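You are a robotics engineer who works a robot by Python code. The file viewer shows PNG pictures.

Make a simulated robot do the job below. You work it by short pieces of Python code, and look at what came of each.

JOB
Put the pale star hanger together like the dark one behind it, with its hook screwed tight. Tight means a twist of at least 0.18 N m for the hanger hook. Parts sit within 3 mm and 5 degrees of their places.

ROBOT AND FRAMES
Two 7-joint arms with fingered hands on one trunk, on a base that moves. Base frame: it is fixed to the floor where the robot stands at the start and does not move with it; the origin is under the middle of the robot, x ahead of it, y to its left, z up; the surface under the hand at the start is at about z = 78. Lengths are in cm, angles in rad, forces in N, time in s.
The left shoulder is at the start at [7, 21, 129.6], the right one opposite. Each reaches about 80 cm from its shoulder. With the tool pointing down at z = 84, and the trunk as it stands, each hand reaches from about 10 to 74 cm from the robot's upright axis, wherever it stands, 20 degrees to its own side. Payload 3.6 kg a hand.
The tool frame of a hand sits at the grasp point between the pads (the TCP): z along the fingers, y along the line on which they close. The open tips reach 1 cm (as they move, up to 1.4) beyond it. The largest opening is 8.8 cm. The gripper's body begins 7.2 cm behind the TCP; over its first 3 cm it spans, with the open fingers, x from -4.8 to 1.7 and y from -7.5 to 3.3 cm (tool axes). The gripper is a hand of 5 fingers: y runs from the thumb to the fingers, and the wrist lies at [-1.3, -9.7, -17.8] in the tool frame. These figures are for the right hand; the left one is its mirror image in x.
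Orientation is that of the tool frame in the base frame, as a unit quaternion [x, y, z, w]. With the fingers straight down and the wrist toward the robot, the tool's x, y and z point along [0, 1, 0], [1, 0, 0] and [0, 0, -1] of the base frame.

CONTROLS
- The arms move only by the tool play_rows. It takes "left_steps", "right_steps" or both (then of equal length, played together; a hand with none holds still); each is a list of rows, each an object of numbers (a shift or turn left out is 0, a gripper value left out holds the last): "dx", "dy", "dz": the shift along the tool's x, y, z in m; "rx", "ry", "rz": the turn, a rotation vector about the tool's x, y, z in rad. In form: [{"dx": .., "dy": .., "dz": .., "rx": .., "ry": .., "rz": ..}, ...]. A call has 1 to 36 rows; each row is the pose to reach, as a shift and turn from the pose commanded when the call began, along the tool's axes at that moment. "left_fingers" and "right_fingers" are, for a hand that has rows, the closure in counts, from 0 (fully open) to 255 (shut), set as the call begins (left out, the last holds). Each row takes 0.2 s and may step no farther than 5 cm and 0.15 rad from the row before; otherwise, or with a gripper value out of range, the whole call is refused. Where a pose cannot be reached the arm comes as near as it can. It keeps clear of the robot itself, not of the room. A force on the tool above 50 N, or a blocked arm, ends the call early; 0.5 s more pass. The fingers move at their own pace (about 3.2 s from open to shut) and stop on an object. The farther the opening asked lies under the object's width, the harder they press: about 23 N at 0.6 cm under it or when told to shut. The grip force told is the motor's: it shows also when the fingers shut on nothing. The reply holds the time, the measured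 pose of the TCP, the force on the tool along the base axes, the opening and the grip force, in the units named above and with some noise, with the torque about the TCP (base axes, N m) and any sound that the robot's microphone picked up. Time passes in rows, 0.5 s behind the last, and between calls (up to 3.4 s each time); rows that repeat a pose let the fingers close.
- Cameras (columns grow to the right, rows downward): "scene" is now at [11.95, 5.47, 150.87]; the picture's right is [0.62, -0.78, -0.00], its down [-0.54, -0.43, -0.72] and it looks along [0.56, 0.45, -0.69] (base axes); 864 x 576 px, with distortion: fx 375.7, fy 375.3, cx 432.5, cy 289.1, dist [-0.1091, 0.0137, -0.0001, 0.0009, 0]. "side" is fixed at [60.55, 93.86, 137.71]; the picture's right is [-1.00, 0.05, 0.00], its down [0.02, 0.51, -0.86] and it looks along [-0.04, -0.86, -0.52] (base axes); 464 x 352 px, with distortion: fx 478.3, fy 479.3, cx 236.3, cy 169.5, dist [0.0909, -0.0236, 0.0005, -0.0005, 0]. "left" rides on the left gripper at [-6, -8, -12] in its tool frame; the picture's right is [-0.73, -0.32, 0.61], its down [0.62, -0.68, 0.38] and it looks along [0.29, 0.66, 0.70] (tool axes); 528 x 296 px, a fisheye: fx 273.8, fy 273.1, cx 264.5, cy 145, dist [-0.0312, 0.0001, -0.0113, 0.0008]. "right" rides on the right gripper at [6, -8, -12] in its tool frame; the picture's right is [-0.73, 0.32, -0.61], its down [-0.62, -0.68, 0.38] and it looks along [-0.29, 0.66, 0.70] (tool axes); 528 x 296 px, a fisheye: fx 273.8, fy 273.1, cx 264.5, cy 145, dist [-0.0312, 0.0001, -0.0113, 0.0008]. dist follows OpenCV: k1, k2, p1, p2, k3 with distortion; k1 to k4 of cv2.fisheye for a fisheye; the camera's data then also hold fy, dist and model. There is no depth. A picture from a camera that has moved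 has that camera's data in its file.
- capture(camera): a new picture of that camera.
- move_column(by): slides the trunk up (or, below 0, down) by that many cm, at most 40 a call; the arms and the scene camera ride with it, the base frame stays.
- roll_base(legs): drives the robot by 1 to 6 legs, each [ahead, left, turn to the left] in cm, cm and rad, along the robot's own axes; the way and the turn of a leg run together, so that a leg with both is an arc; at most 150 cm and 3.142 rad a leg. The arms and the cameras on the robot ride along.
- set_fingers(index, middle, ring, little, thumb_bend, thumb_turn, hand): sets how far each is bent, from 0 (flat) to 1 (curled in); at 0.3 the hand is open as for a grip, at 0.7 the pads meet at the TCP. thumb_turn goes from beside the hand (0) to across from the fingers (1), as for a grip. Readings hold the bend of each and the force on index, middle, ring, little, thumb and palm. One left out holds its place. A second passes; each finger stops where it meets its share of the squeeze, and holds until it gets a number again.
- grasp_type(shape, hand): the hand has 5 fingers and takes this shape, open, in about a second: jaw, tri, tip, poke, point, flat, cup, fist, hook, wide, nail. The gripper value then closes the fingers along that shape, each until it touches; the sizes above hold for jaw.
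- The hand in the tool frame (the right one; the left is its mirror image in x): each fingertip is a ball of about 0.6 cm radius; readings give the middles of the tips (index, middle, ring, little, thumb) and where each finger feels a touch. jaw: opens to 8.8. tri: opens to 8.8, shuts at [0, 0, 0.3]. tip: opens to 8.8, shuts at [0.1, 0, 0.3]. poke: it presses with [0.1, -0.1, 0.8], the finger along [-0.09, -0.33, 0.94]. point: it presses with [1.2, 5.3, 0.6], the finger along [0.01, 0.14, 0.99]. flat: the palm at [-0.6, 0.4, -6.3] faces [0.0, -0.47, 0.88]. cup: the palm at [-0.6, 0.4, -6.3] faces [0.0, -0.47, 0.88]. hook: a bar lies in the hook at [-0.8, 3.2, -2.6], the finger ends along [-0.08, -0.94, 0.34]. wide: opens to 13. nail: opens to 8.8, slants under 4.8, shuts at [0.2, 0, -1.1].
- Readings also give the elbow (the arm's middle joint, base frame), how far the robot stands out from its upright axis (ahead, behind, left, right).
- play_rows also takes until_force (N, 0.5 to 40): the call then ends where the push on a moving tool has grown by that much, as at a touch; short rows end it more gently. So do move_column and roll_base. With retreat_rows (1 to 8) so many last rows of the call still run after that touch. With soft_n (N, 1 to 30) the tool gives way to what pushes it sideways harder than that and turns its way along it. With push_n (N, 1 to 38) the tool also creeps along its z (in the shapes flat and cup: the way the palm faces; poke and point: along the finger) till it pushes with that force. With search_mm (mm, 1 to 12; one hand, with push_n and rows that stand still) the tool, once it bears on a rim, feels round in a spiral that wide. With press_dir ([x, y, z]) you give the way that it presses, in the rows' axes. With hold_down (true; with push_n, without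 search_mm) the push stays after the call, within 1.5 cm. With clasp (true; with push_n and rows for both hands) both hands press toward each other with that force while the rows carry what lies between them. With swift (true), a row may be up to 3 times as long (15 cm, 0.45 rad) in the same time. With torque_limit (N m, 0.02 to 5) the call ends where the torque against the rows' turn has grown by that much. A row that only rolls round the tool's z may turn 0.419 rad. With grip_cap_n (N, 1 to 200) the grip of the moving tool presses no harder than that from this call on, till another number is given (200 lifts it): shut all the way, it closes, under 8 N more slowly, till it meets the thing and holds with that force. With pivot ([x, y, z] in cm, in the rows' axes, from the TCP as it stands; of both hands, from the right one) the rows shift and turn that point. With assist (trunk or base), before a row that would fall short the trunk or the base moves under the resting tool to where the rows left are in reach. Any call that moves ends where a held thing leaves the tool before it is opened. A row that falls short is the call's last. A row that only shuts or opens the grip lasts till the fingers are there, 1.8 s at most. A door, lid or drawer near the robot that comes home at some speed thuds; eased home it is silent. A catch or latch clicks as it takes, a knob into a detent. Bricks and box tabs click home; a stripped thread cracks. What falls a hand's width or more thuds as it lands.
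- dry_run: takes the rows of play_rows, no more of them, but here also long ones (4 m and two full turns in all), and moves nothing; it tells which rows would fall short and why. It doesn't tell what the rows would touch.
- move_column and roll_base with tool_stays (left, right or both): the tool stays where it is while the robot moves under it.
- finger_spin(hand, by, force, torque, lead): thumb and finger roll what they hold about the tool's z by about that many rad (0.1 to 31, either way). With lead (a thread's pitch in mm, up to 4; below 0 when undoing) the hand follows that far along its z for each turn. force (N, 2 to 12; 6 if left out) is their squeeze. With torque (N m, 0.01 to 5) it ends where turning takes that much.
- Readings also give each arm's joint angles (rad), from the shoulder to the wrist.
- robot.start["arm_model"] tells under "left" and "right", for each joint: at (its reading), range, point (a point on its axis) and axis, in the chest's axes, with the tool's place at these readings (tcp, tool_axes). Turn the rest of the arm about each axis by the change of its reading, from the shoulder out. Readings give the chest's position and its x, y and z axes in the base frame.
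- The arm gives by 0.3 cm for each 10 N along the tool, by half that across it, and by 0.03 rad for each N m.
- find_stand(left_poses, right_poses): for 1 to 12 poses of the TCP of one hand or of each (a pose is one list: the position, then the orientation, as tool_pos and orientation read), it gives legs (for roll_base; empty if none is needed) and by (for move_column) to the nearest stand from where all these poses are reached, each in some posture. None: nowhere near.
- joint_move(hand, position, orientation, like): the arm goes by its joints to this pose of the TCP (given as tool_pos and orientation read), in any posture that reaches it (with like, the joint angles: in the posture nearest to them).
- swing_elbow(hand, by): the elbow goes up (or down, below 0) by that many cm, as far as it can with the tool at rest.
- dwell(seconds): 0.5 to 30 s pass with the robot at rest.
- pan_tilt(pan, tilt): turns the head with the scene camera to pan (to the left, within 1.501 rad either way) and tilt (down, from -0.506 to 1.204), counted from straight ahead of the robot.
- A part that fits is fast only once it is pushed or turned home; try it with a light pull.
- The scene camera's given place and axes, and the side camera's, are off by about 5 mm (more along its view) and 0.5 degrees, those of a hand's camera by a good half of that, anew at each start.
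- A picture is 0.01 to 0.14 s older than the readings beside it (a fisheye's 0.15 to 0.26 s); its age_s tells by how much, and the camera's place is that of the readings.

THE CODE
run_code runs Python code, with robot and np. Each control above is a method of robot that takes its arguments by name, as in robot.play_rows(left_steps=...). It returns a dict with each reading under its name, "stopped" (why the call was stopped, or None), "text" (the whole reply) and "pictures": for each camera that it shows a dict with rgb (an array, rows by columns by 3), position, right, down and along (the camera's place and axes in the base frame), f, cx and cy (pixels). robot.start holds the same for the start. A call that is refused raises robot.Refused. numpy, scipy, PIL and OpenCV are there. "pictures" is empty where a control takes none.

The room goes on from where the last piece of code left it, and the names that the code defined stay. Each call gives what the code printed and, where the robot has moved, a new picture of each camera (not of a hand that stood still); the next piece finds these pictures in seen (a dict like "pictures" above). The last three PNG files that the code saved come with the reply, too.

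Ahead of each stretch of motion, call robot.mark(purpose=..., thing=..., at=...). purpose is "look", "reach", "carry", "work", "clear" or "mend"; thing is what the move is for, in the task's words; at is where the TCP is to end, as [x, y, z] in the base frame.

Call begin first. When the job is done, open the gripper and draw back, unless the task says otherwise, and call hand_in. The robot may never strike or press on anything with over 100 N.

Request:
begin()

```text
The code runs in /workdir/runs/start0.
time: 0.0
left_tool_pos: [34.0, 33.29, 100.56]
left_orientation: [0.707, 0.707, -0.001, 0.0]
left_contact_force: [-0.1, -0.1, 0.8]
left_moment: [0.0, -0.03, 0.04]
left_width: 8.79
left_gripper_force: 0.1
left_shape: jaw
left_bend: [0.3, 0.3, 0.3, 0.3, 0.3, 0.97]
left_finger forces: [0.0, 0.1, 0.1, 0.1, 0.0, 0.0]
left_fingertips: [[-0.51, 4.94, 0.26], [0.89, 4.99, 0.21], [2.18, 4.97, 0.0], [3.6, 4.87, -1.64], [0.01, -4.94, 0.11]]
left_joint angles: [-0.611, 0.798, 0.456, 2.501, 0.698, -1.286, 0.419]
left_elbow: [-2.29, 43.83, 111.15]
right_tool_pos: [56.81, 1.05, 111.56]
right_orientation: [0.707, 0.707, 0.0, -0.001]
right_contact_force: [0.1, -0.5, 0.0]
right_moment: [0.02, 0.01, -0.02]
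right_width: 8.75
right_gripper_force: 0.1
right_shape: jaw
right_bend: [0.3, 0.3, 0.3, 0.3, 0.3, 0.97]
right_finger forces: [0.1, 0.0, 0.0, 0.0, 0.0, 0.0]
right_fingertips: [[0.46, 4.86, 0.2], [-0.82, 4.94, 0.31], [-2.29, 5.01, -0.04], [-3.6, 4.75, -1.54], [0.03, -5.0, 0.05]]
right_joint angles: [1.585, 0.319, -1.592, 1.646, -2.194, 1.41, -1.756]
right_elbow: [36.97, -27.78, 129.71]
trunk travel left (down, up): [-83.2, 10.8]
robot x, y, heading: [-0.26, 0.38, -0.002]
stands out: [63.2, 26.7, 51.7, 33.5]
chest position: [0.27, 0.19, 129.55]
chest axes: [[1.0, 0.0, -0.002], [0.0, 1.0, -0.0011], [0.002, 0.0011, 1.0]]
head pan, tilt: [0.674, 0.761]
at 0 s; pictures: scene, right, left, side
```

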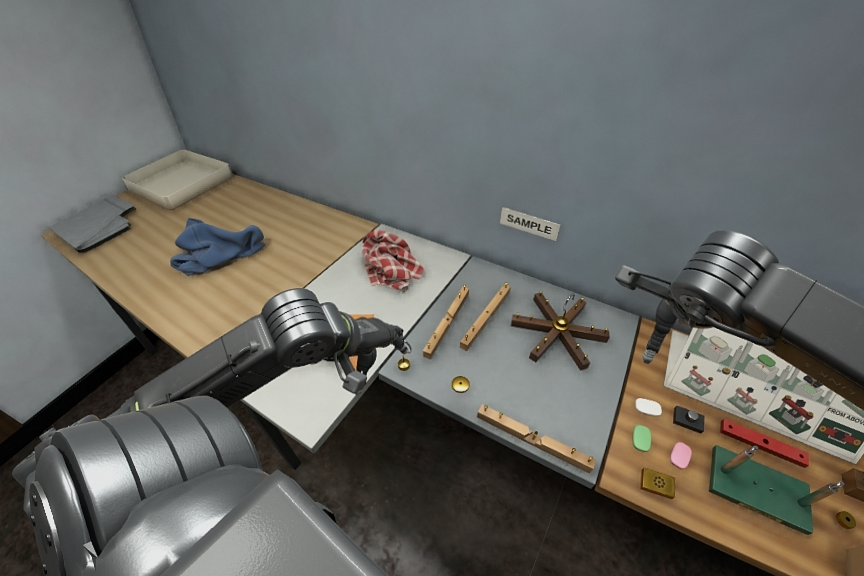

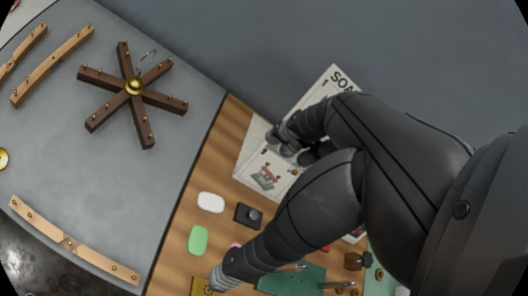

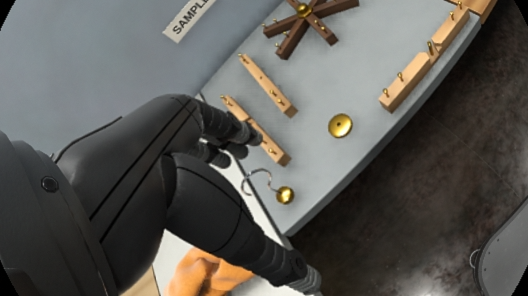

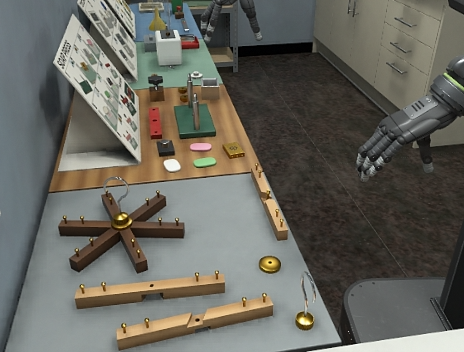

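```python
from PIL import Image
import cv2
print(robot.start.keys())
P=robot.start['pictures']
for k,v in P.items():
    print(k,{a:(b if a!='rgb' else b.shape) for a,b in v.items()})
def crop(pic,box,s,name):
    im=Image.fromarray(pic['rgb'] if isinstance(pic,dict) else pic).crop(box)
    im=im.resize((int(im.width*s),int(im.height*s)),Image.BICUBIC); im.save(name)
crop(P['scene'],(380,260,640,490),5,'a.png')
crop(P['side'],(40,150,340,352),4,'b.png')
crop(P['left'],(200,0,500,220),4,'c.png')
print(robot.start['arm_model'])
```

```text
dict_keys(['stopped', 'text', 'time', 'left_tool_pos', 'left_orientation', 'left_contact_force', 'left_moment', 'left_width', 'left_gripper_force', 'left_shape', 'left_bend', 'left_finger forces', 'left_fingertips', 'left_joint angles', 'left_elbow', 'right_tool_pos', 'right_orientation', 'right_contact_force', 'right_moment', 'right_width', 'right_gripper_force', 'right_shape', 'right_bend', 'right_finger forces', 'right_fingertips', 'right_joint angles', 'right_elbow', 'trunk travel left (down, up)', 'robot x, y, heading', 'stands out', 'chest position', 'chest axes', 'head pan, tilt', 'pictures', 'arm_model'])
scene {'position': array([ 11.95,   5.47, 150.87]), 'right': array([ 6.234e-01, -7.819e-01, -4.000e-04]), 'down': array([-0.541 , -0.431 , -0.7222]), 'along': array([ 0.5645,  0.4505, -0.6916]), 'f': 375.7, 'cx': 432.5, 'cy': 289.1, 'fy': 375.3, 'dist': array([-1.091e-01,  1.370e-02, -1.000e-04,  9.000e-04,  0.000e+00]), 'model': 'radial', 'age_s': 0.026, 'rgb': (576, 864, 3)}
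right {'position': array([ 48.9 ,   6.92, 123.71]), 'right': array([ 0.3237, -0.726 ,  0.6067]), 'down': array([-0.6835, -0.6229, -0.3807]), 'along': array([ 0.6543, -0.2914, -0.6978]), 'f': 273.8, 'cx': 264.5, 'cy': 145.0, 'fy': 273.1, 'dist': array([-0.0312,  0.0001, -0.0113,  0.0008]), 'model': 'fisheye', 'age_s': 0.203, 'rgb': (296, 528, 3)}
left {'position': array([ 26.08,  27.4 , 112.85]), 'right': array([-0.3235, -0.7268, -0.6059]), 'down': array([-0.6816,  0.6232, -0.3835]), 'along': array([ 0.6563,  0.289 , -0.697 ]), 'f': 273.8, 'cx': 264.5, 'cy': 145.0, 'fy': 273.1, 'dist': array([-0.0312,  0.0001, -0.0113,  0.0008]), 'model': 'fisheye', 'age_s': 0.172, 'rgb': (296, 528, 3)}
side {'position': array([ 60.55,  93.86, 137.71]), 'right': array([-0.999 ,  0.0456,  0.    ]), 'down': array([ 0.0235,  0.5146, -0.8571]), 'along': array([-0.0391, -0.8562, -0.5151]), 'f': 478.3, 'cx': 236.3, 'cy': 169.5, 'fy': 479.3, 'dist': array([ 0.0909, -0.0236,  0.0005, -0.0005,  0.    ]), 'model': 'radial', 'age_s': 0.09, 'rgb': (352, 464, 3)}
{'left': {'at': [-0.61104, 0.79831, 0.45571, 2.50158, 0.69743, -1.28701, 0.41958], 'range': [[-1.15192, 2.96706], [-0.40143, 2.56563], [-2.56563, 2.56563], [0.03491, 2.51327], [-2.86234, 2.86234], [-1.41372, 1.41372], [-3.00197, 3.00197]], 'point': [[6.74, 14.09, 0.04], [6.74, 20.88, 0.05], [3.06, 27.48, -5.21], [-2.84, 43.77, -18.22], [6.69, 42.09, -16.96], [23.88, 34.34, -10.89], [27.2, 34.34, -15.28]], 'axis': [[0.0, -1.0, -0.0011], [0.8202, 0.0006, -0.5721], [0.3993, -0.7169, 0.5716], [-0.007, -0.6258, -0.78], [-0.8678, 0.3914, -0.3062], [-0.3245, -0.913, -0.2473], [-0.6043, -0.0011, 0.7968]], 'slides': [False, False, False, False, False, False, False], 'tcp': [33.62, 33.1, -28.65], 'tool_axes': [[0.0, 1.0, 0.0013], [1.0, 0.0, 0.0031], [0.0031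, 0.0013, -1.0]]}, 'right': {'at': [1.58441, 0.3194, -1.59191, 1.64602, -2.19301, 1.4097, -1.7565], 'range': [[-1.15192, 2.96706], [-0.40143, 2.56563], [-2.56563, 2.56563], [0.03491, 2.51327], [-2.86234, 2.86234], [-1.41372, 1.41372], [-3.00197, 3.00197]], 'point': [[6.74, -14.38, 0.01], [6.74, -21.18, 0.0], [15.47, -24.06, 0.14], [36.77, -28.04, 0.4], [41.85, -19.71, 0.29], [46.65, -0.49, -0.03], [49.97, -0.49, -4.42]], 'axis': [[0.0, -1.0, -0.0011], [0.0156, 0.0011, -0.9999], [0.9493, -0.3139, 0.0144], [-0.0089, 0.019, 0.9998], [0.242, 0.9701, -0.0163], [-0.7832, 0.1854, -0.5935], [0.6042, 0.0013, -0.7969]], 'slides': [False, False, False, False, False, False, False], 'tcp': [56.39, 0.79, -17.79], 'tool_axes': [[-0.0002, 1.0, 0.0014], [1.0, 0.0002, 0.0029], [0.0029, 0.0014, -1.0]]}}
at 0 s; pictures: a.png, b.png, c.png
```

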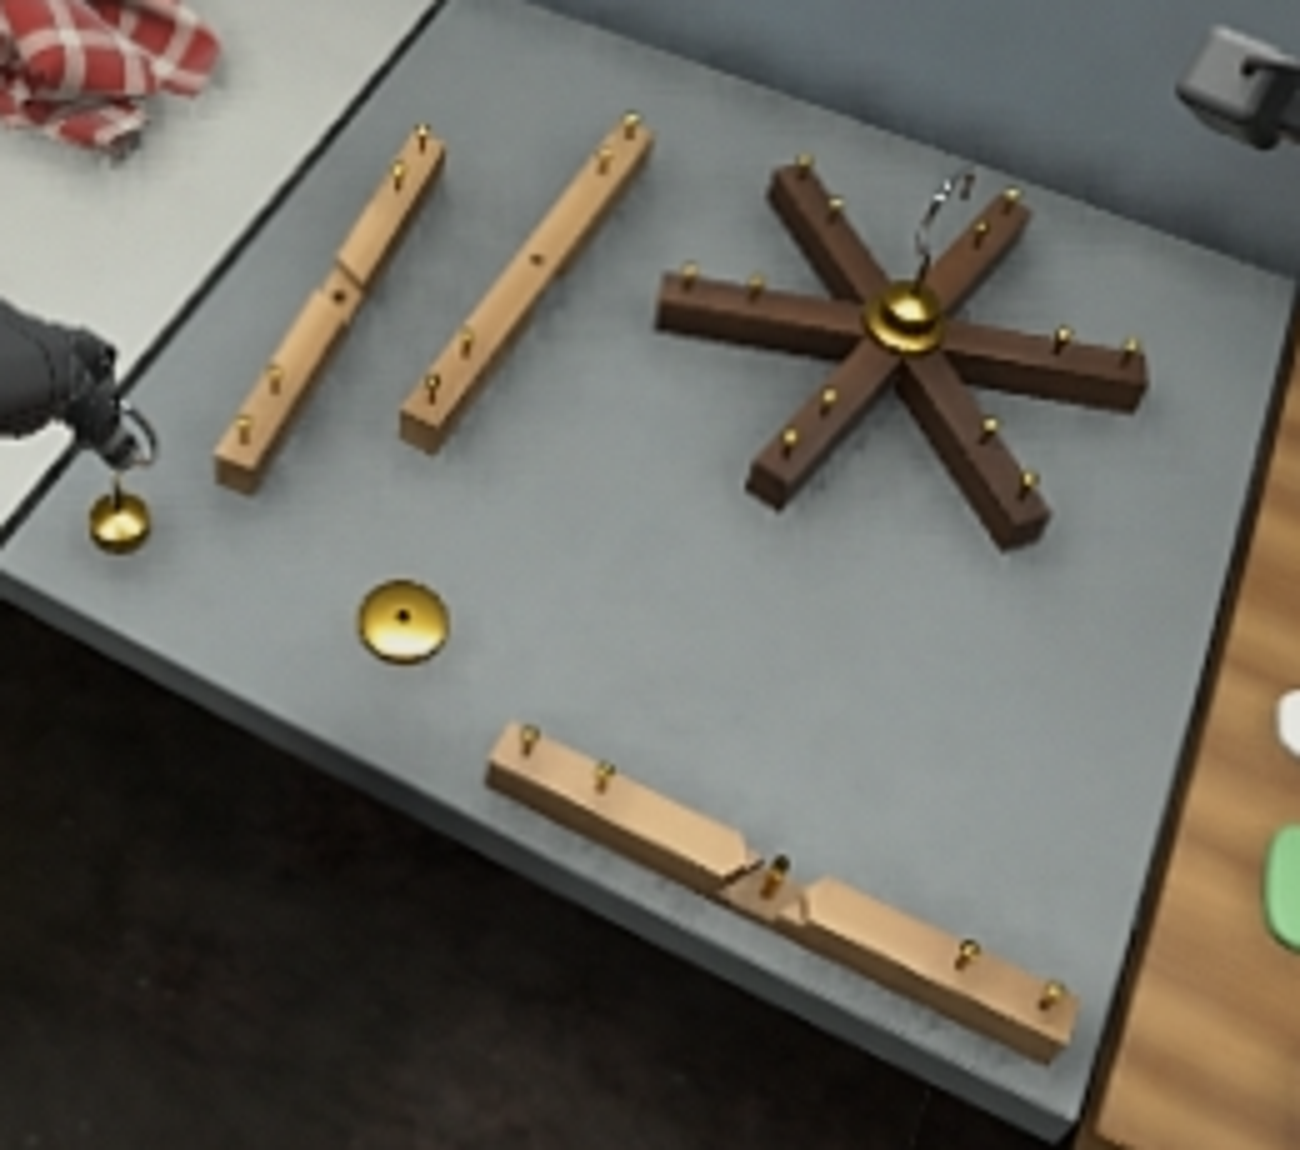

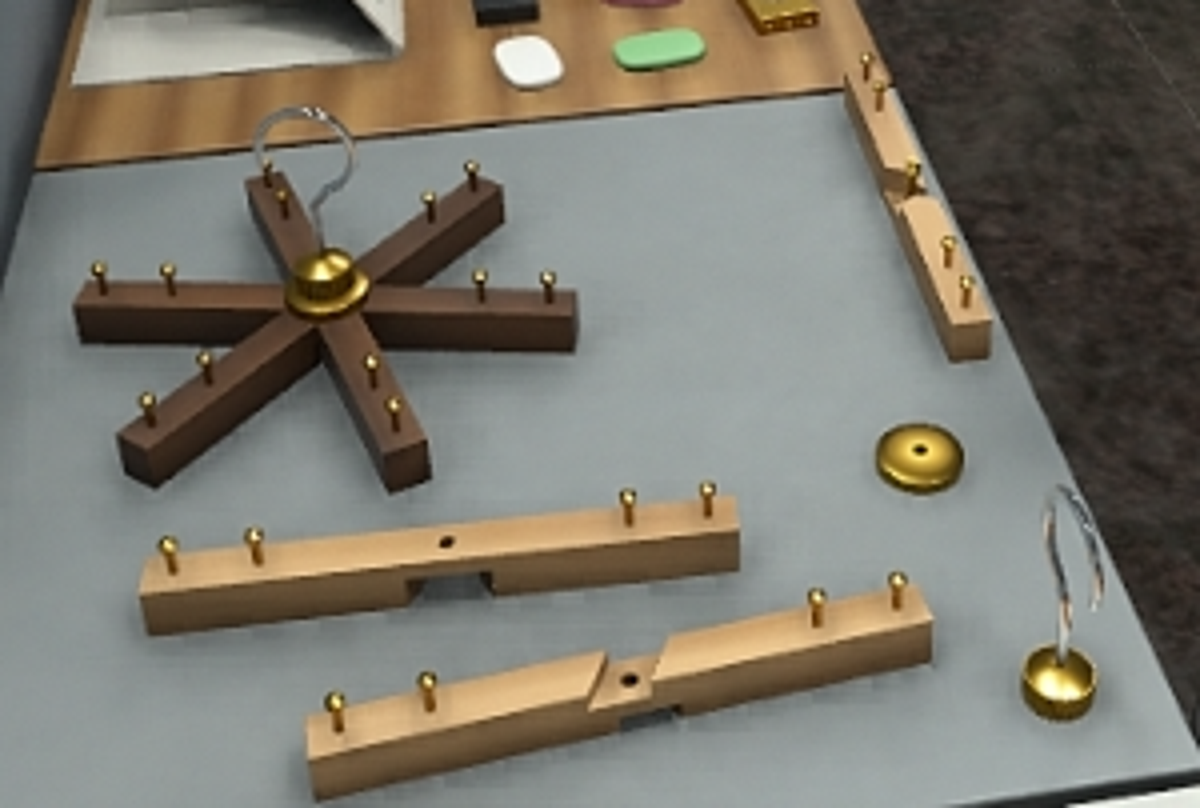

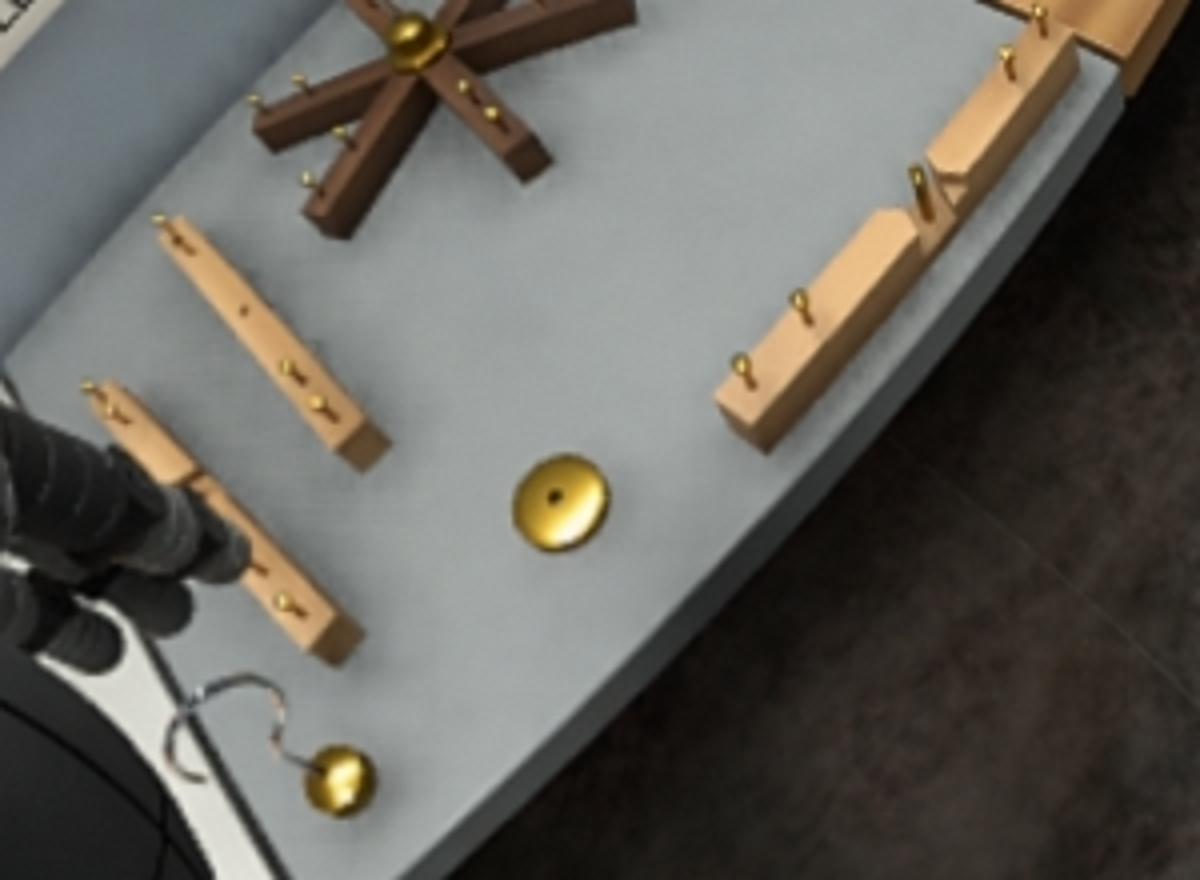

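```python
from scipy.spatial.transform import Rotation as Rot
from scipy.optimize import least_squares
np.set_printoptions(precision=3,suppress=True,linewidth=160)
def Kof(p): return np.array([[p['f'],0,p['cx']],[0,p['fy'],p['cy']],[0,0,1.]])
def Rof(p): return np.array([p['right'],p['down'],p['along']],float)
def proj(p,X):
    X=np.atleast_2d(np.array(X,float)); c=(X-p['position'])@Rof(p).T
    d=p['dist']
    if p['model']=='fisheye':
        r=np.hypot(c[:,0],c[:,1]); th=np.arctan2(r,c[:,2])
        td=th*(1+d[0]*th**2+d[1]*th**4+d[2]*th**6+d[3]*th**8)
        x=td*c[:,0]/np.maximum(r,1e-9); y=td*c[:,1]/np.maximum(r,1e-9)
    else:
        a=c[:,0]/c[:,2]; b=c[:,1]/c[:,2]; r2=a*a+b*b
        k=1+d[0]*r2+d[1]*r2**2+d[4]*r2**3
        x=a*k+2*d[2]*a*b+d[3]*(r2+2*a*a); y=b*k+d[2]*(r2+2*b*b)+2*d[3]*a*b
    return np.c_[p['f']*x+p['cx'],p['fy']*y+p['cy']]
def ray(p,uv):
    uv=np.array(uv,float).reshape(-1,1,2)
    if p['model']=='fisheye': n=cv2.fisheye.undistortPoints(uv,Kof(p),np.array(p['dist'],float))
    else: n=cv2.undistortPointsIter(uv,Kof(p),np.array(p['dist'],float),None,None,(3,100,1e-9))
    n=n.reshape(-1,2); v=np.c_[n,np.ones(len(n))]@Rof(p)
    return v/np.linalg.norm(v,axis=1,keepdims=True)
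def onz(p,uv,z):
    v=ray(p,uv); t=(z-p['position'][2])/v[:,2]
    return np.squeeze(p['position']+v*t[:,None])
def tri(obs):
    A=np.zeros((3,3));b=np.zeros(3)
    for p,uv in obs:
        v=ray(p,uv)[0]; M=np.eye(3)-np.outer(v,v); A+=M; b+=M@p['position']
    X=np.linalg.solve(A,b)
    return X,[np.round(proj(p,X)[0]-uv,1) for p,uv in obs]
def avgcap(cam,n=8):
    ps=[robot.capture(camera=cam)['pictures'][cam] for i in range(n)]
    p=dict(ps[-1]); p['rgb']=np.clip(np.mean([q['rgb'].astype(float) for q in ps],0)+.5,0,255).astype(np.uint8)
    for k in ('position','right','down','along'): p[k]=np.mean([q[k] for q in ps],0)
    return p
r=robot.capture(camera='scene'); print(r.keys(), r['text'])
S0={c:avgcap(c,6) for c in ('scene','side','left','right')}
print(robot.capture(camera='scene')['text'])
crop(S0['scene'],(470,395,610,480),9,'a.png')
crop(S0['side'],(110,270,240,345),10,'b.png')
crop(S0['left'],(370,0,490,120),9,'c.png')
```

```text
dict_keys(['stopped', 'text', 'taken', 'pictures']) taken
taken
at 0 s; pictures: a.png, b.png, c.png
```

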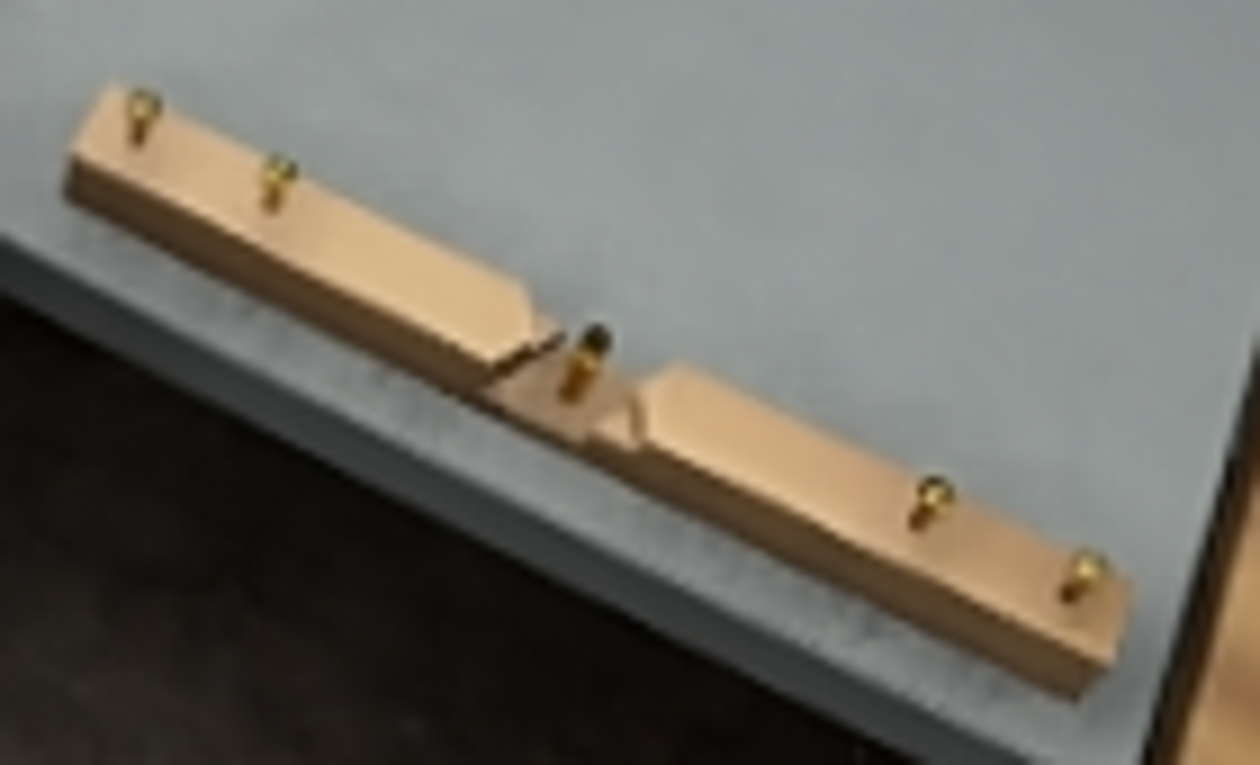

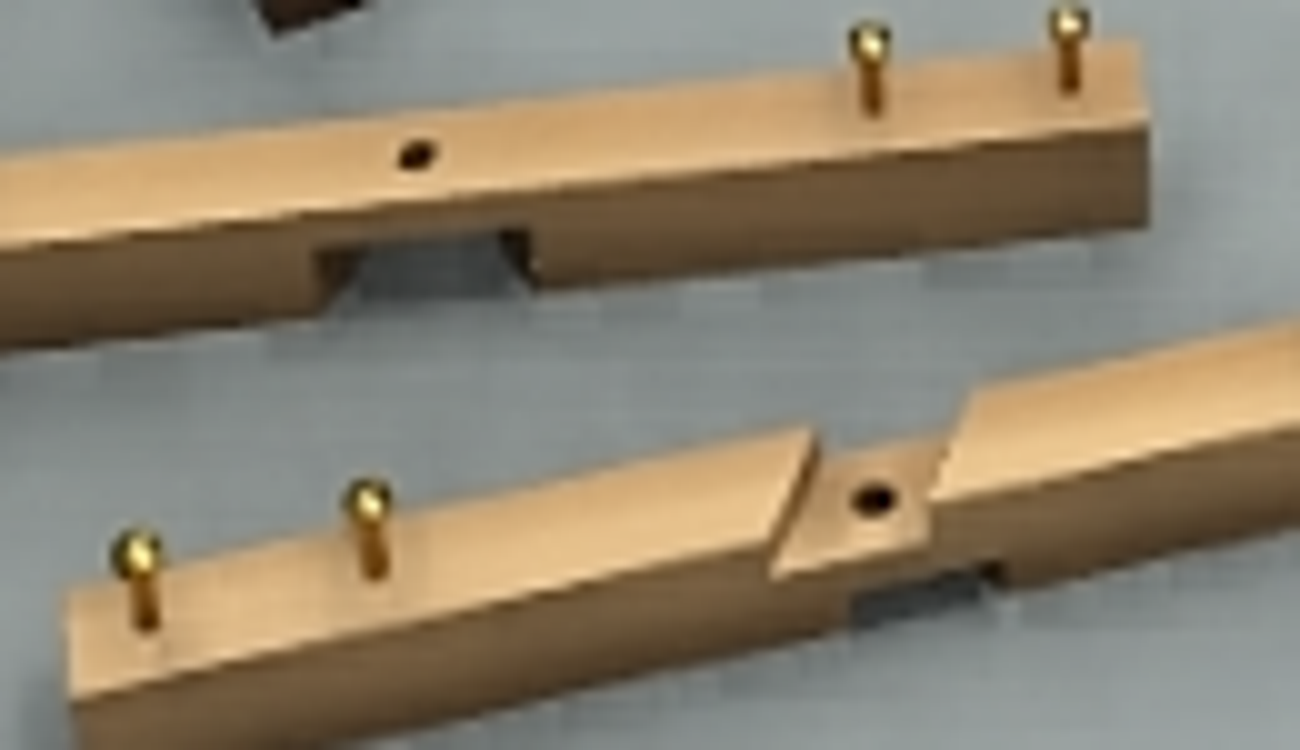

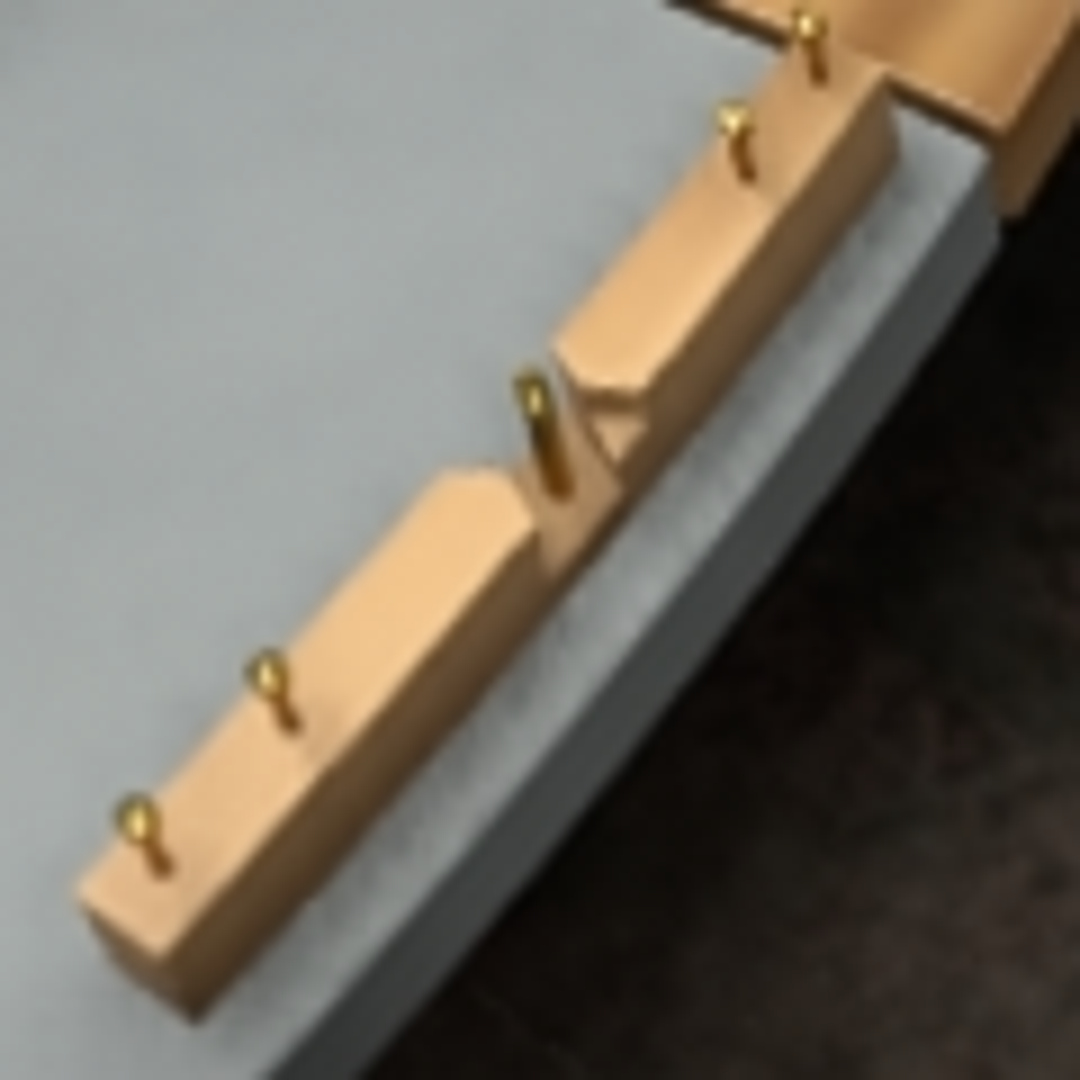

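```python
crop(S0['right'],(0,0,220,296),5,'a.png')
crop(S0['side'],(245,245,335,340),12,'b.png')
crop(S0['side'],(85,165,165,245),12,'c.png')
```

```text
at 0 s; pictures: a.png, b.png, c.png
```

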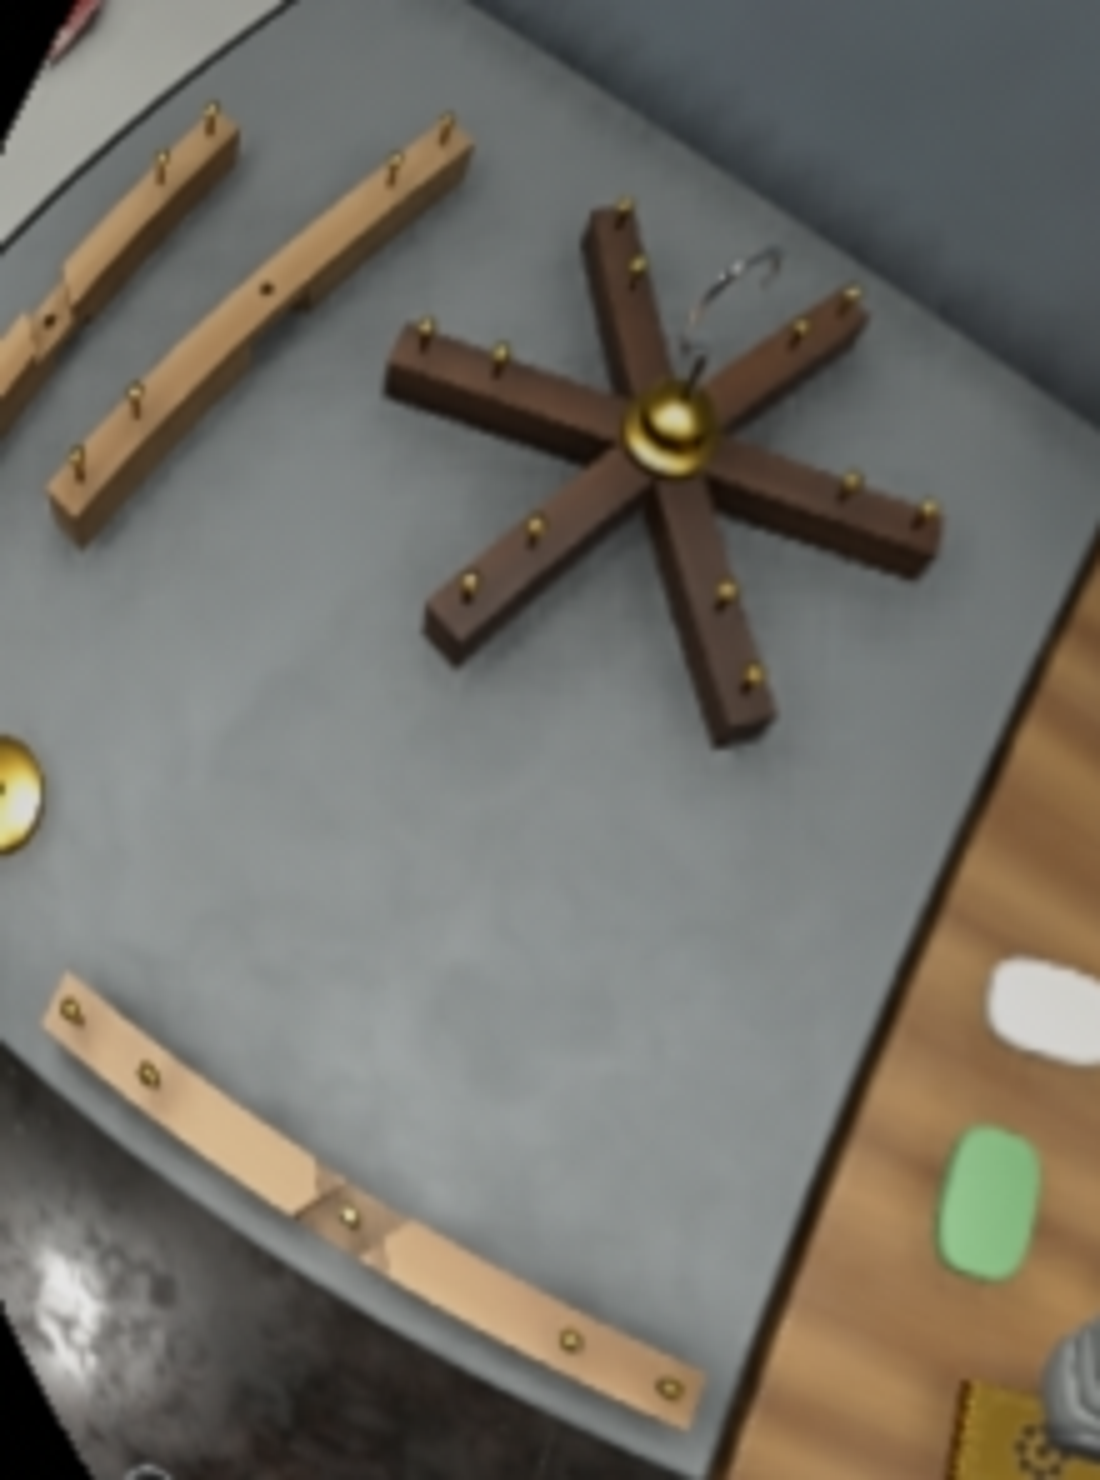

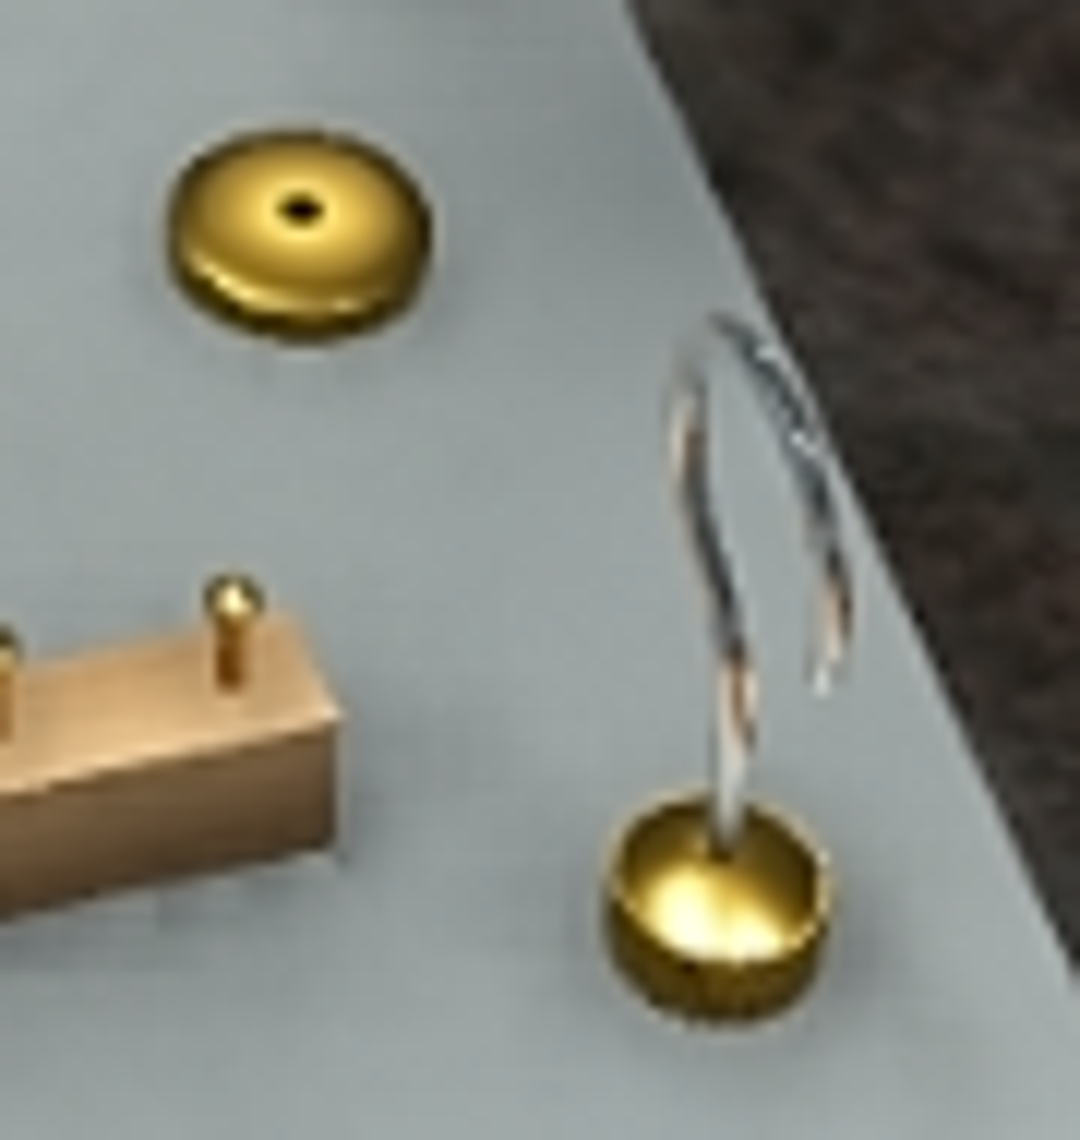

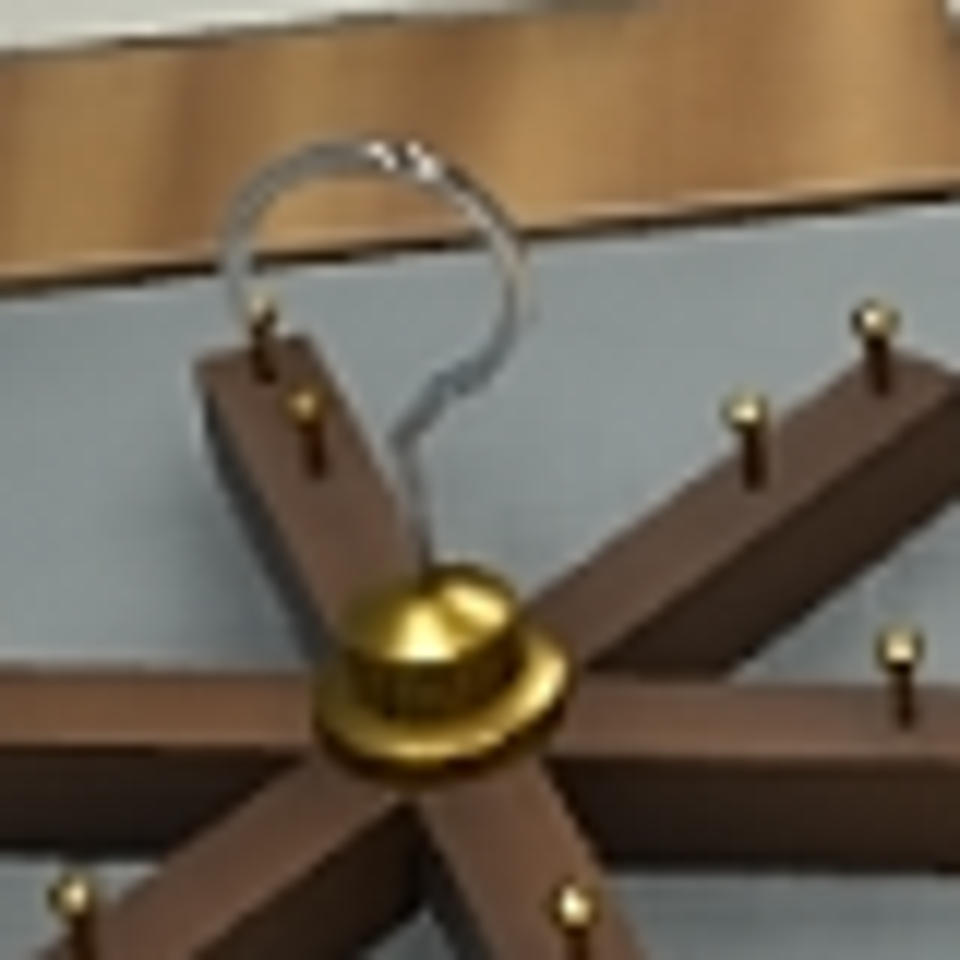

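```python
def px(X,Y,b,s): return np.array([X/s+b[0]-.5,Y/s+b[1]-.5])
sc=lambda X,Y:px(X,Y,(380,260),5); sc9=lambda X,Y:px(X,Y,(470,395),9)
sd=lambda X,Y:px(X,Y,(40,150),4); lf=lambda X,Y:px(X,Y,(200,0),4); lf9=lambda X,Y:px(X,Y,(370,0),9); rt=lambda X,Y:px(X,Y,(0,0),5)
sd10=lambda X,Y:px(X,Y,(110,270),10); sd12=lambda X,Y:px(X,Y,(245,245),12)
O={
'M0':dict(scene=sc(423,131),side=sd10(137,553),left=lf(88,387),right=rt(212,110)),
'M1':dict(scene=sc(398,172),side=sd10(367,501),right=rt(162,159)),
'M2':dict(scene=sc(275,375),side=sd(816,599)),
'M3':dict(scene=sc(243,428),side=sd12(234,600),left=lf(285,602)),
'Mh':dict(scene=sc(339,296),side=sd10(875,499),right=rt(50,320)),
'T0':dict(scene=sc(631,121),side=sd(168,547),left=lf(159,220),right=rt(449,121)),
'T1':dict(scene=sc(604,156),side=sd(254,538),right=rt(396,163)),
'T2':dict(scene=sc(467,339),side=sd10(870,41),left=lf(288,368),right=rt(135,392)),
'T3':dict(scene=sc(432,382),side=sd10(1069,22),left=lf(318,403),right=rt(77,457)),
'Th':dict(scene=sc(537,260),side=sd10(418,155),left=lf(244,310),right=rt(267,289)),
'B0':dict(scene=sc9(143,106),side=sd(966,284),left=lf9(138,817),right=rt(70,1009)),
'B1':dict(scene=sc9(278,171),side=sd(947,245),left=lf9(268,673),right=rt(148,1075)),
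'B2':dict(scene=sc9(934,495),side=sd(879,89),left=lf9(734,119),right=rt(571,1340)),
'B3':dict(scene=sc9(1087,570),side=sd(866,61),left=lf9(808,27),right=rt(670,1388)),
'Bs':dict(scene=sc9(597,338),side=sd(912,165),left=lf9(531,385),right=rt(349,1216)),
'Wh':dict(scene=sc(403,616),side=sd12(300,208),left=lf(555,496)),
'S0':dict(scene=sc(804,163),side=sd(148,403),right=rt(625,207),left=lf(255,101)),
'S1':dict(scene=sc(835,205),side=sd(205,361),right=rt(638,265),left=lf(299,81)),
'S2':dict(scene=sc(1011,196),side=sd(99,270),right=rt(853,294)),
'S3':dict(scene=sc(981,231),side=sd(168,272),right=rt(801,329)),
'S4':dict(scene=sc(1131,347),side=sd(267,167),right=rt(929,510)),
'S5':dict(scene=sc(1063,335),side=sd(283,196),right=rt(853,482)),
'S6':dict(scene=sc(1028,482),side=sd(472,169),right=rt(754,676)),
'S7':dict(scene=sc(989,426),side=sd(430,200),right=rt(727,591)),
'S8':dict(scene=sc(790,439),side=sd(548,280),right=rt(470,582),left=lf(492,113)),
'S9':dict(scene=sc(828,398),side=sd(480,278),right=rt(536,524),left=lf(465,87)),
'S10':dict(scene=sc(689,271),side=sd(394,406),right=rt(427,327),left=lf(308,179)),
'S11':dict(scene=sc(756,284),side=sd(372,364),right=rt(501,352),left=lf(339,133)),
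}
X0={}
for k,o in O.items():
    X0[k],e=tri([(S0[c],uv) for c,uv in o.items()]); 
def corr(p,d):
    # d: shift (camera axes, cm), rotation vector (camera axes)
    q=dict(p); R=Rof(p); q['position']=p['position']+np.array(d[:3])@R
    R2=Rot.from_rotvec(d[3:6]).as_matrix().T@R
    q['right'],q['down'],q['along']=R2; return q
cams=['scene','side','left','right']; keys=list(O)
sig={'scene':[.3,.3,.5,.006,.006,.006],'side':[.3,.3,.5,.006,.006,.006],'left':[.17,.17,.3,.0035,.0035,.0035],'right':[.17,.17,.3,.0035,.0035,.0035]}
heads=[k for k in keys if k[1].isdigit()]
def res(x):
    r=[];C={c:corr(S0[c],x[6*i:6*i+6]) for i,c in enumerate(cams)}
    for i,c in enumerate(cams): r+=list(x[6*i:6*i+6]/sig[c])
    for j,k in enumerate(keys):
        X=x[25+3*j:28+3*j]
        for c,uv in O[k].items(): r+=list((proj(C[c],X)[0]-uv)/.3)
        if k in heads: r.append((X[2]-x[24])/.02)
    return np.array(r)
x0=np.r_[np.zeros(24),82,np.concatenate([X0[k] for k in keys])]
sol=least_squares(res,x0,loss='soft_l1'); x=sol.x
print(np.sqrt(np.mean(sol.fun**2)),x[:24].reshape(4,6),x[24])
D={c:x[6*i:6*i+6].copy() for i,c in enumerate(cams)}
C0={c:corr(S0[c],D[c]) for c in cams}
X1={k:x[25+3*j:28+3*j] for j,k in enumerate(keys)}
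for k in keys: print(k,X0[k],X1[k],[np.round(proj(C0[c],X1[k])[0]-uv,1) for c,uv in O[k].items()])
cov=np.linalg.inv(sol.jac.T@sol.jac); print(np.sqrt(np.diag(cov))[24:34])
```

```text
0.4696298676114536 [[ 0.077 -0.044  0.405 -0.     0.001  0.001]
 [ 0.059  0.025 -0.175  0.001  0.005  0.001]
 [ 0.057  0.009 -0.01  -0.     0.    -0.001]
 [ 0.022 -0.024 -0.116  0.004  0.002  0.002]] 82.03650682294074
M0 [74.522 44.385 81.952] [74.412 44.302 82.041] [array([-0. ,  0.4]), array([-0. ,  0.2]), array([-0. , -0.2]), array([0., 0.])]
M1 [71.266 43.628 81.888] [71.182 43.551 82.039] [array([0.2, 0.1]), array([0.1, 0.1]), array([ 0. , -0.1])]
M2 [56.744 40.322 81.843] [56.59  40.303 82.03 ] [array([-0.1, -0.4]), array([ 0.1, -0.2])]
M3 [53.43  39.557 81.902] [53.297 39.51  82.034] [array([ 0.1, -0.6]), array([ 0.1, -0. ]), array([0.1, 0. ])]
Mh [63.952 41.983 79.715] [63.87  41.959 79.866] [array([-0.2,  0.1]), array([-0.1, -0.1]), array([-0.,  0.])]
T0 [82.398 36.131 81.861] [82.22  36.07  82.034] [array([ 0.1, -0.1]), array([-0. , -0.1]), array([ 0.1, -0. ]), array([-0.3, -0. ])]
T1 [79.102 35.82  81.756] [78.926 35.768 82.03 ] [array([0.1, 0. ]), array([ 0. , -0.2]), array([-0.2, -0.4])]
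T2 [64.102 34.452 81.916] [63.999 34.414 82.038] [array([ 0. , -0.2]), array([0.1, 0.3]), array([-0.1, -0.4]), array([-0. ,  0.3])]
T3 [60.827 34.157 81.958] [60.736 34.127 82.044] [array([0.2, 0.1]), array([-0.1,  0.3]), array([0.1, 0.1]), array([-0.1, -0. ])]
Th [71.608 35.128 80.541] [71.475 35.081 80.671] [array([-0. ,  0.2]), array([-0.1, -0.1]), array([-0.1,  0.1]), array([0., 0.])]
B0 [48.254 20.614 81.926] [48.156 20.642 82.041] [array([-0.1,  0.2]), array([-0.1, -0. ]), array([-0. ,  0.1]), array([ 0.2, -0. ])]
B1 [48.737 17.342 81.874] [48.614 17.382 82.035] [array([-0.1,  0.4]), array([ 0.1, -0.2]), array([-0.,  0.]), array([ 0.1, -0.5])]
B2 [50.808  2.401 81.838] [50.658  2.522 82.04 ] [array([0.2, 0.1]), array([-0. ,  0.1]), array([-0.1,  0.1]), array([-0.,  0.])]
B3 [51.277 -0.891 81.74 ] [51.096 -0.723 82.031] [array([ 0. , -0.1]), array([ 0. , -0.1]), array([-0.1, -0.1]), array([-0.1,  0.1])]
Bs [49.73   9.865 81.621] [49.593  9.947 81.807] [array([-0.2,  0.1]), array([-0.1,  0.1]), array([ 0.1, -0.3]), array([-0. , -0.1])]
Wh [51.359 28.856 78.935] [51.162 28.837 79.104] [array([-0., -0.]), array([-0., -0.]), array([0., 0.])]
S0 [85.315 27.231 81.796] [85.075 27.194 82.029] [array([-0., -0.]), array([ 0.1, -0.2]), array([-0. , -0.2]), array([-0.1, -0.1])]
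S1 [83.443 24.536 81.83 ] [83.214 24.509 82.035] [array([-0.2,  0. ]), array([ 0., -0.]), array([ 0.1, -0. ]), array([-0., -0.])]
S2 [89.951 17.395 81.757] [89.66  17.376 82.04 ] [array([0.1, 0. ]), array([-0. ,  0.2]), array([-0. ,  0.1])]
S3 [86.628 17.684 81.687] [86.325 17.682 82.033] [array([-0. , -0.2]), array([0.3, 0. ]), array([ 0.2, -0.1])]
S4 [83.764  8.518 81.644] [83.406  8.576 82.034] [array([-0.2,  0.1]), array([-0.1, -0.4]), array([-0., -0.])]
S5 [82.326 11.522 81.762] [82.045 11.547 82.04 ] [array([-0.1,  0.2]), array([0. , 0.2]), array([ 0.2, -0. ])]
S6 [72.925  9.442 81.712] [72.665  9.506 82.036] [array([-0. , -0.2]), array([0.2, 0.1]), array([0.1, 0. ])]
S7 [74.822 12.207 81.738] [74.575 12.247 82.037] [array([-0. , -0.1]), array([-0.,  0.]), array([0. , 0.1])]
S8 [68.364 19.307 81.844] [68.181 19.312 82.036] [array([ 0.1, -0.1]), array([ 0. , -0.1]), array([-0. , -0.1]), array([0.2, 0.1])]
S9 [71.652 19.03  81.84 ] [71.455 19.033 82.037] [array([ 0. , -0.2]), array([-0. ,  0.1]), array([-0. ,  0.4]), array([-0.1, -0.1])]
S10 [74.558 28.155 81.909] [74.398 28.119 82.041] [array([0.1, 0.2]), array([-0.1, -0. ]), array([-0.,  0.]), array([-0. ,  0.3])]
S11 [75.946 25.198 81.881] [75.768 25.176 82.04 ] [array([-0.1, -0.1]), array([-0.2, -0. ]), array([-0. ,  0.2]), array([0.2, 0.1])]
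[0.25  0.251 0.198 0.251 0.238 0.194 0.251 0.187 0.177 0.251]
at 0 s; pictures: none, as the robot has not moved
```

```python
def ortho(p,c,half,z,s=40,ang=0):
    # picture up = +x (turned by ang), picture left = +y
    hx,hy=half if hasattr(half,'__len__') else (half,half)
    H=int(2*hx*s);W=int(2*hy*s)
    a,b=np.meshgrid(hx-(np.arange(H)+.5)/s,hy-(np.arange(W)+.5)/s,indexing='ij')
    X=np.c_[c[0]+a.ravel()*np.cos(ang)-b.ravel()*np.sin(ang),c[1]+a.ravel()*np.sin(ang)+b.ravel()*np.cos(ang),np.full(a.size,z)]
    uv=proj(p,X).astype(np.float32)
    im=cv2.remap(p['rgb'],uv[:,0].reshape(H,W),uv[:,1].reshape(H,W),cv2.INTER_CUBIC)
    for i in range(-int(hx),int(hx)+1):
        for j in range(-int(hy),int(hy)+1):
            cv2.circle(im,(int((hy-j)*s),int((hx-i)*s)),2 if (i or j) else 3,(0,0,255) if (i or j) else (255,0,0),-1)
    return im
def barpose(n):
    Q=np.array([X1[n+str(i)] for i in range(4)]); d=(Q[0]-Q[3])*10.8+(Q[1]-Q[2])*7.5
    return Q.mean(0)[:2],np.arctan2(d[1],d[0])
BP={n:barpose(n) for n in 'BMT'}
for n in BP: print(n,BP[n][0],np.degrees(BP[n][1]))
def save(im,n): Image.fromarray(im).save(n)
save(np.vstack([np.hstack([ortho(C0[c],BP[n][0],4,80.67,40) for c in cams]) for n in 'BMT']),'a.png')
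save(ortho(C0['scene'],(66,24),(28,30),80.67,20),'b.png')
# table height from bar corners
print(tri([(C0['scene'],sc9(63,195)),(C0['left'],lf9(198,1026)),(C0['side'],sd(990,358))]))
print(tri([(C0['scene'],sc9(72,155)),(C0['left'],lf9(161,962)),(C0['side'],sd(991,321))]))
print(tri([(C0['scene'],sc9(113,80)),(C0['left'],lf9(77,888)),(C0['side'],sd(949,324))]))
print(tri([(C0['scene'],sc9(1078,701)),(C0['left'],lf9(902,148))]))
print(tri([(C0['scene'],sc9(1112,665)),(C0['left'],lf9(888,72)),(C0['right'],rt(691,1430))]))
```

```text
B [49.631  9.956] 97.83385411267274
M [63.87  41.917] 12.70934637673364
T [71.47  35.095] 5.172944479240295
(array([46.964, 21.663, 78.35 ]), [array([-0.3,  0.4]), array([-0.4, -0.2]), array([-0.2, -0.2])])
(array([46.97 , 21.639, 80.492]), [array([-0.3, -0. ]), array([ 0.2, -0.6]), array([0.1, 0.2])])
(array([49.029, 21.867, 80.597]), [array([-0.1,  0.3]), array([-0.3, -0.4]), array([0.1, 0.1])])
(array([50.169, -2.044, 78.654]), [array([-0. ,  0.1]), array([-0.1, -0.1])])
(array([50.352, -2.173, 80.445]), [array([0.2, 0.2]), array([-0.2, -0.1]), array([-0.2, -0.1])])
at 0 s; pictures: a.png, b.png
```

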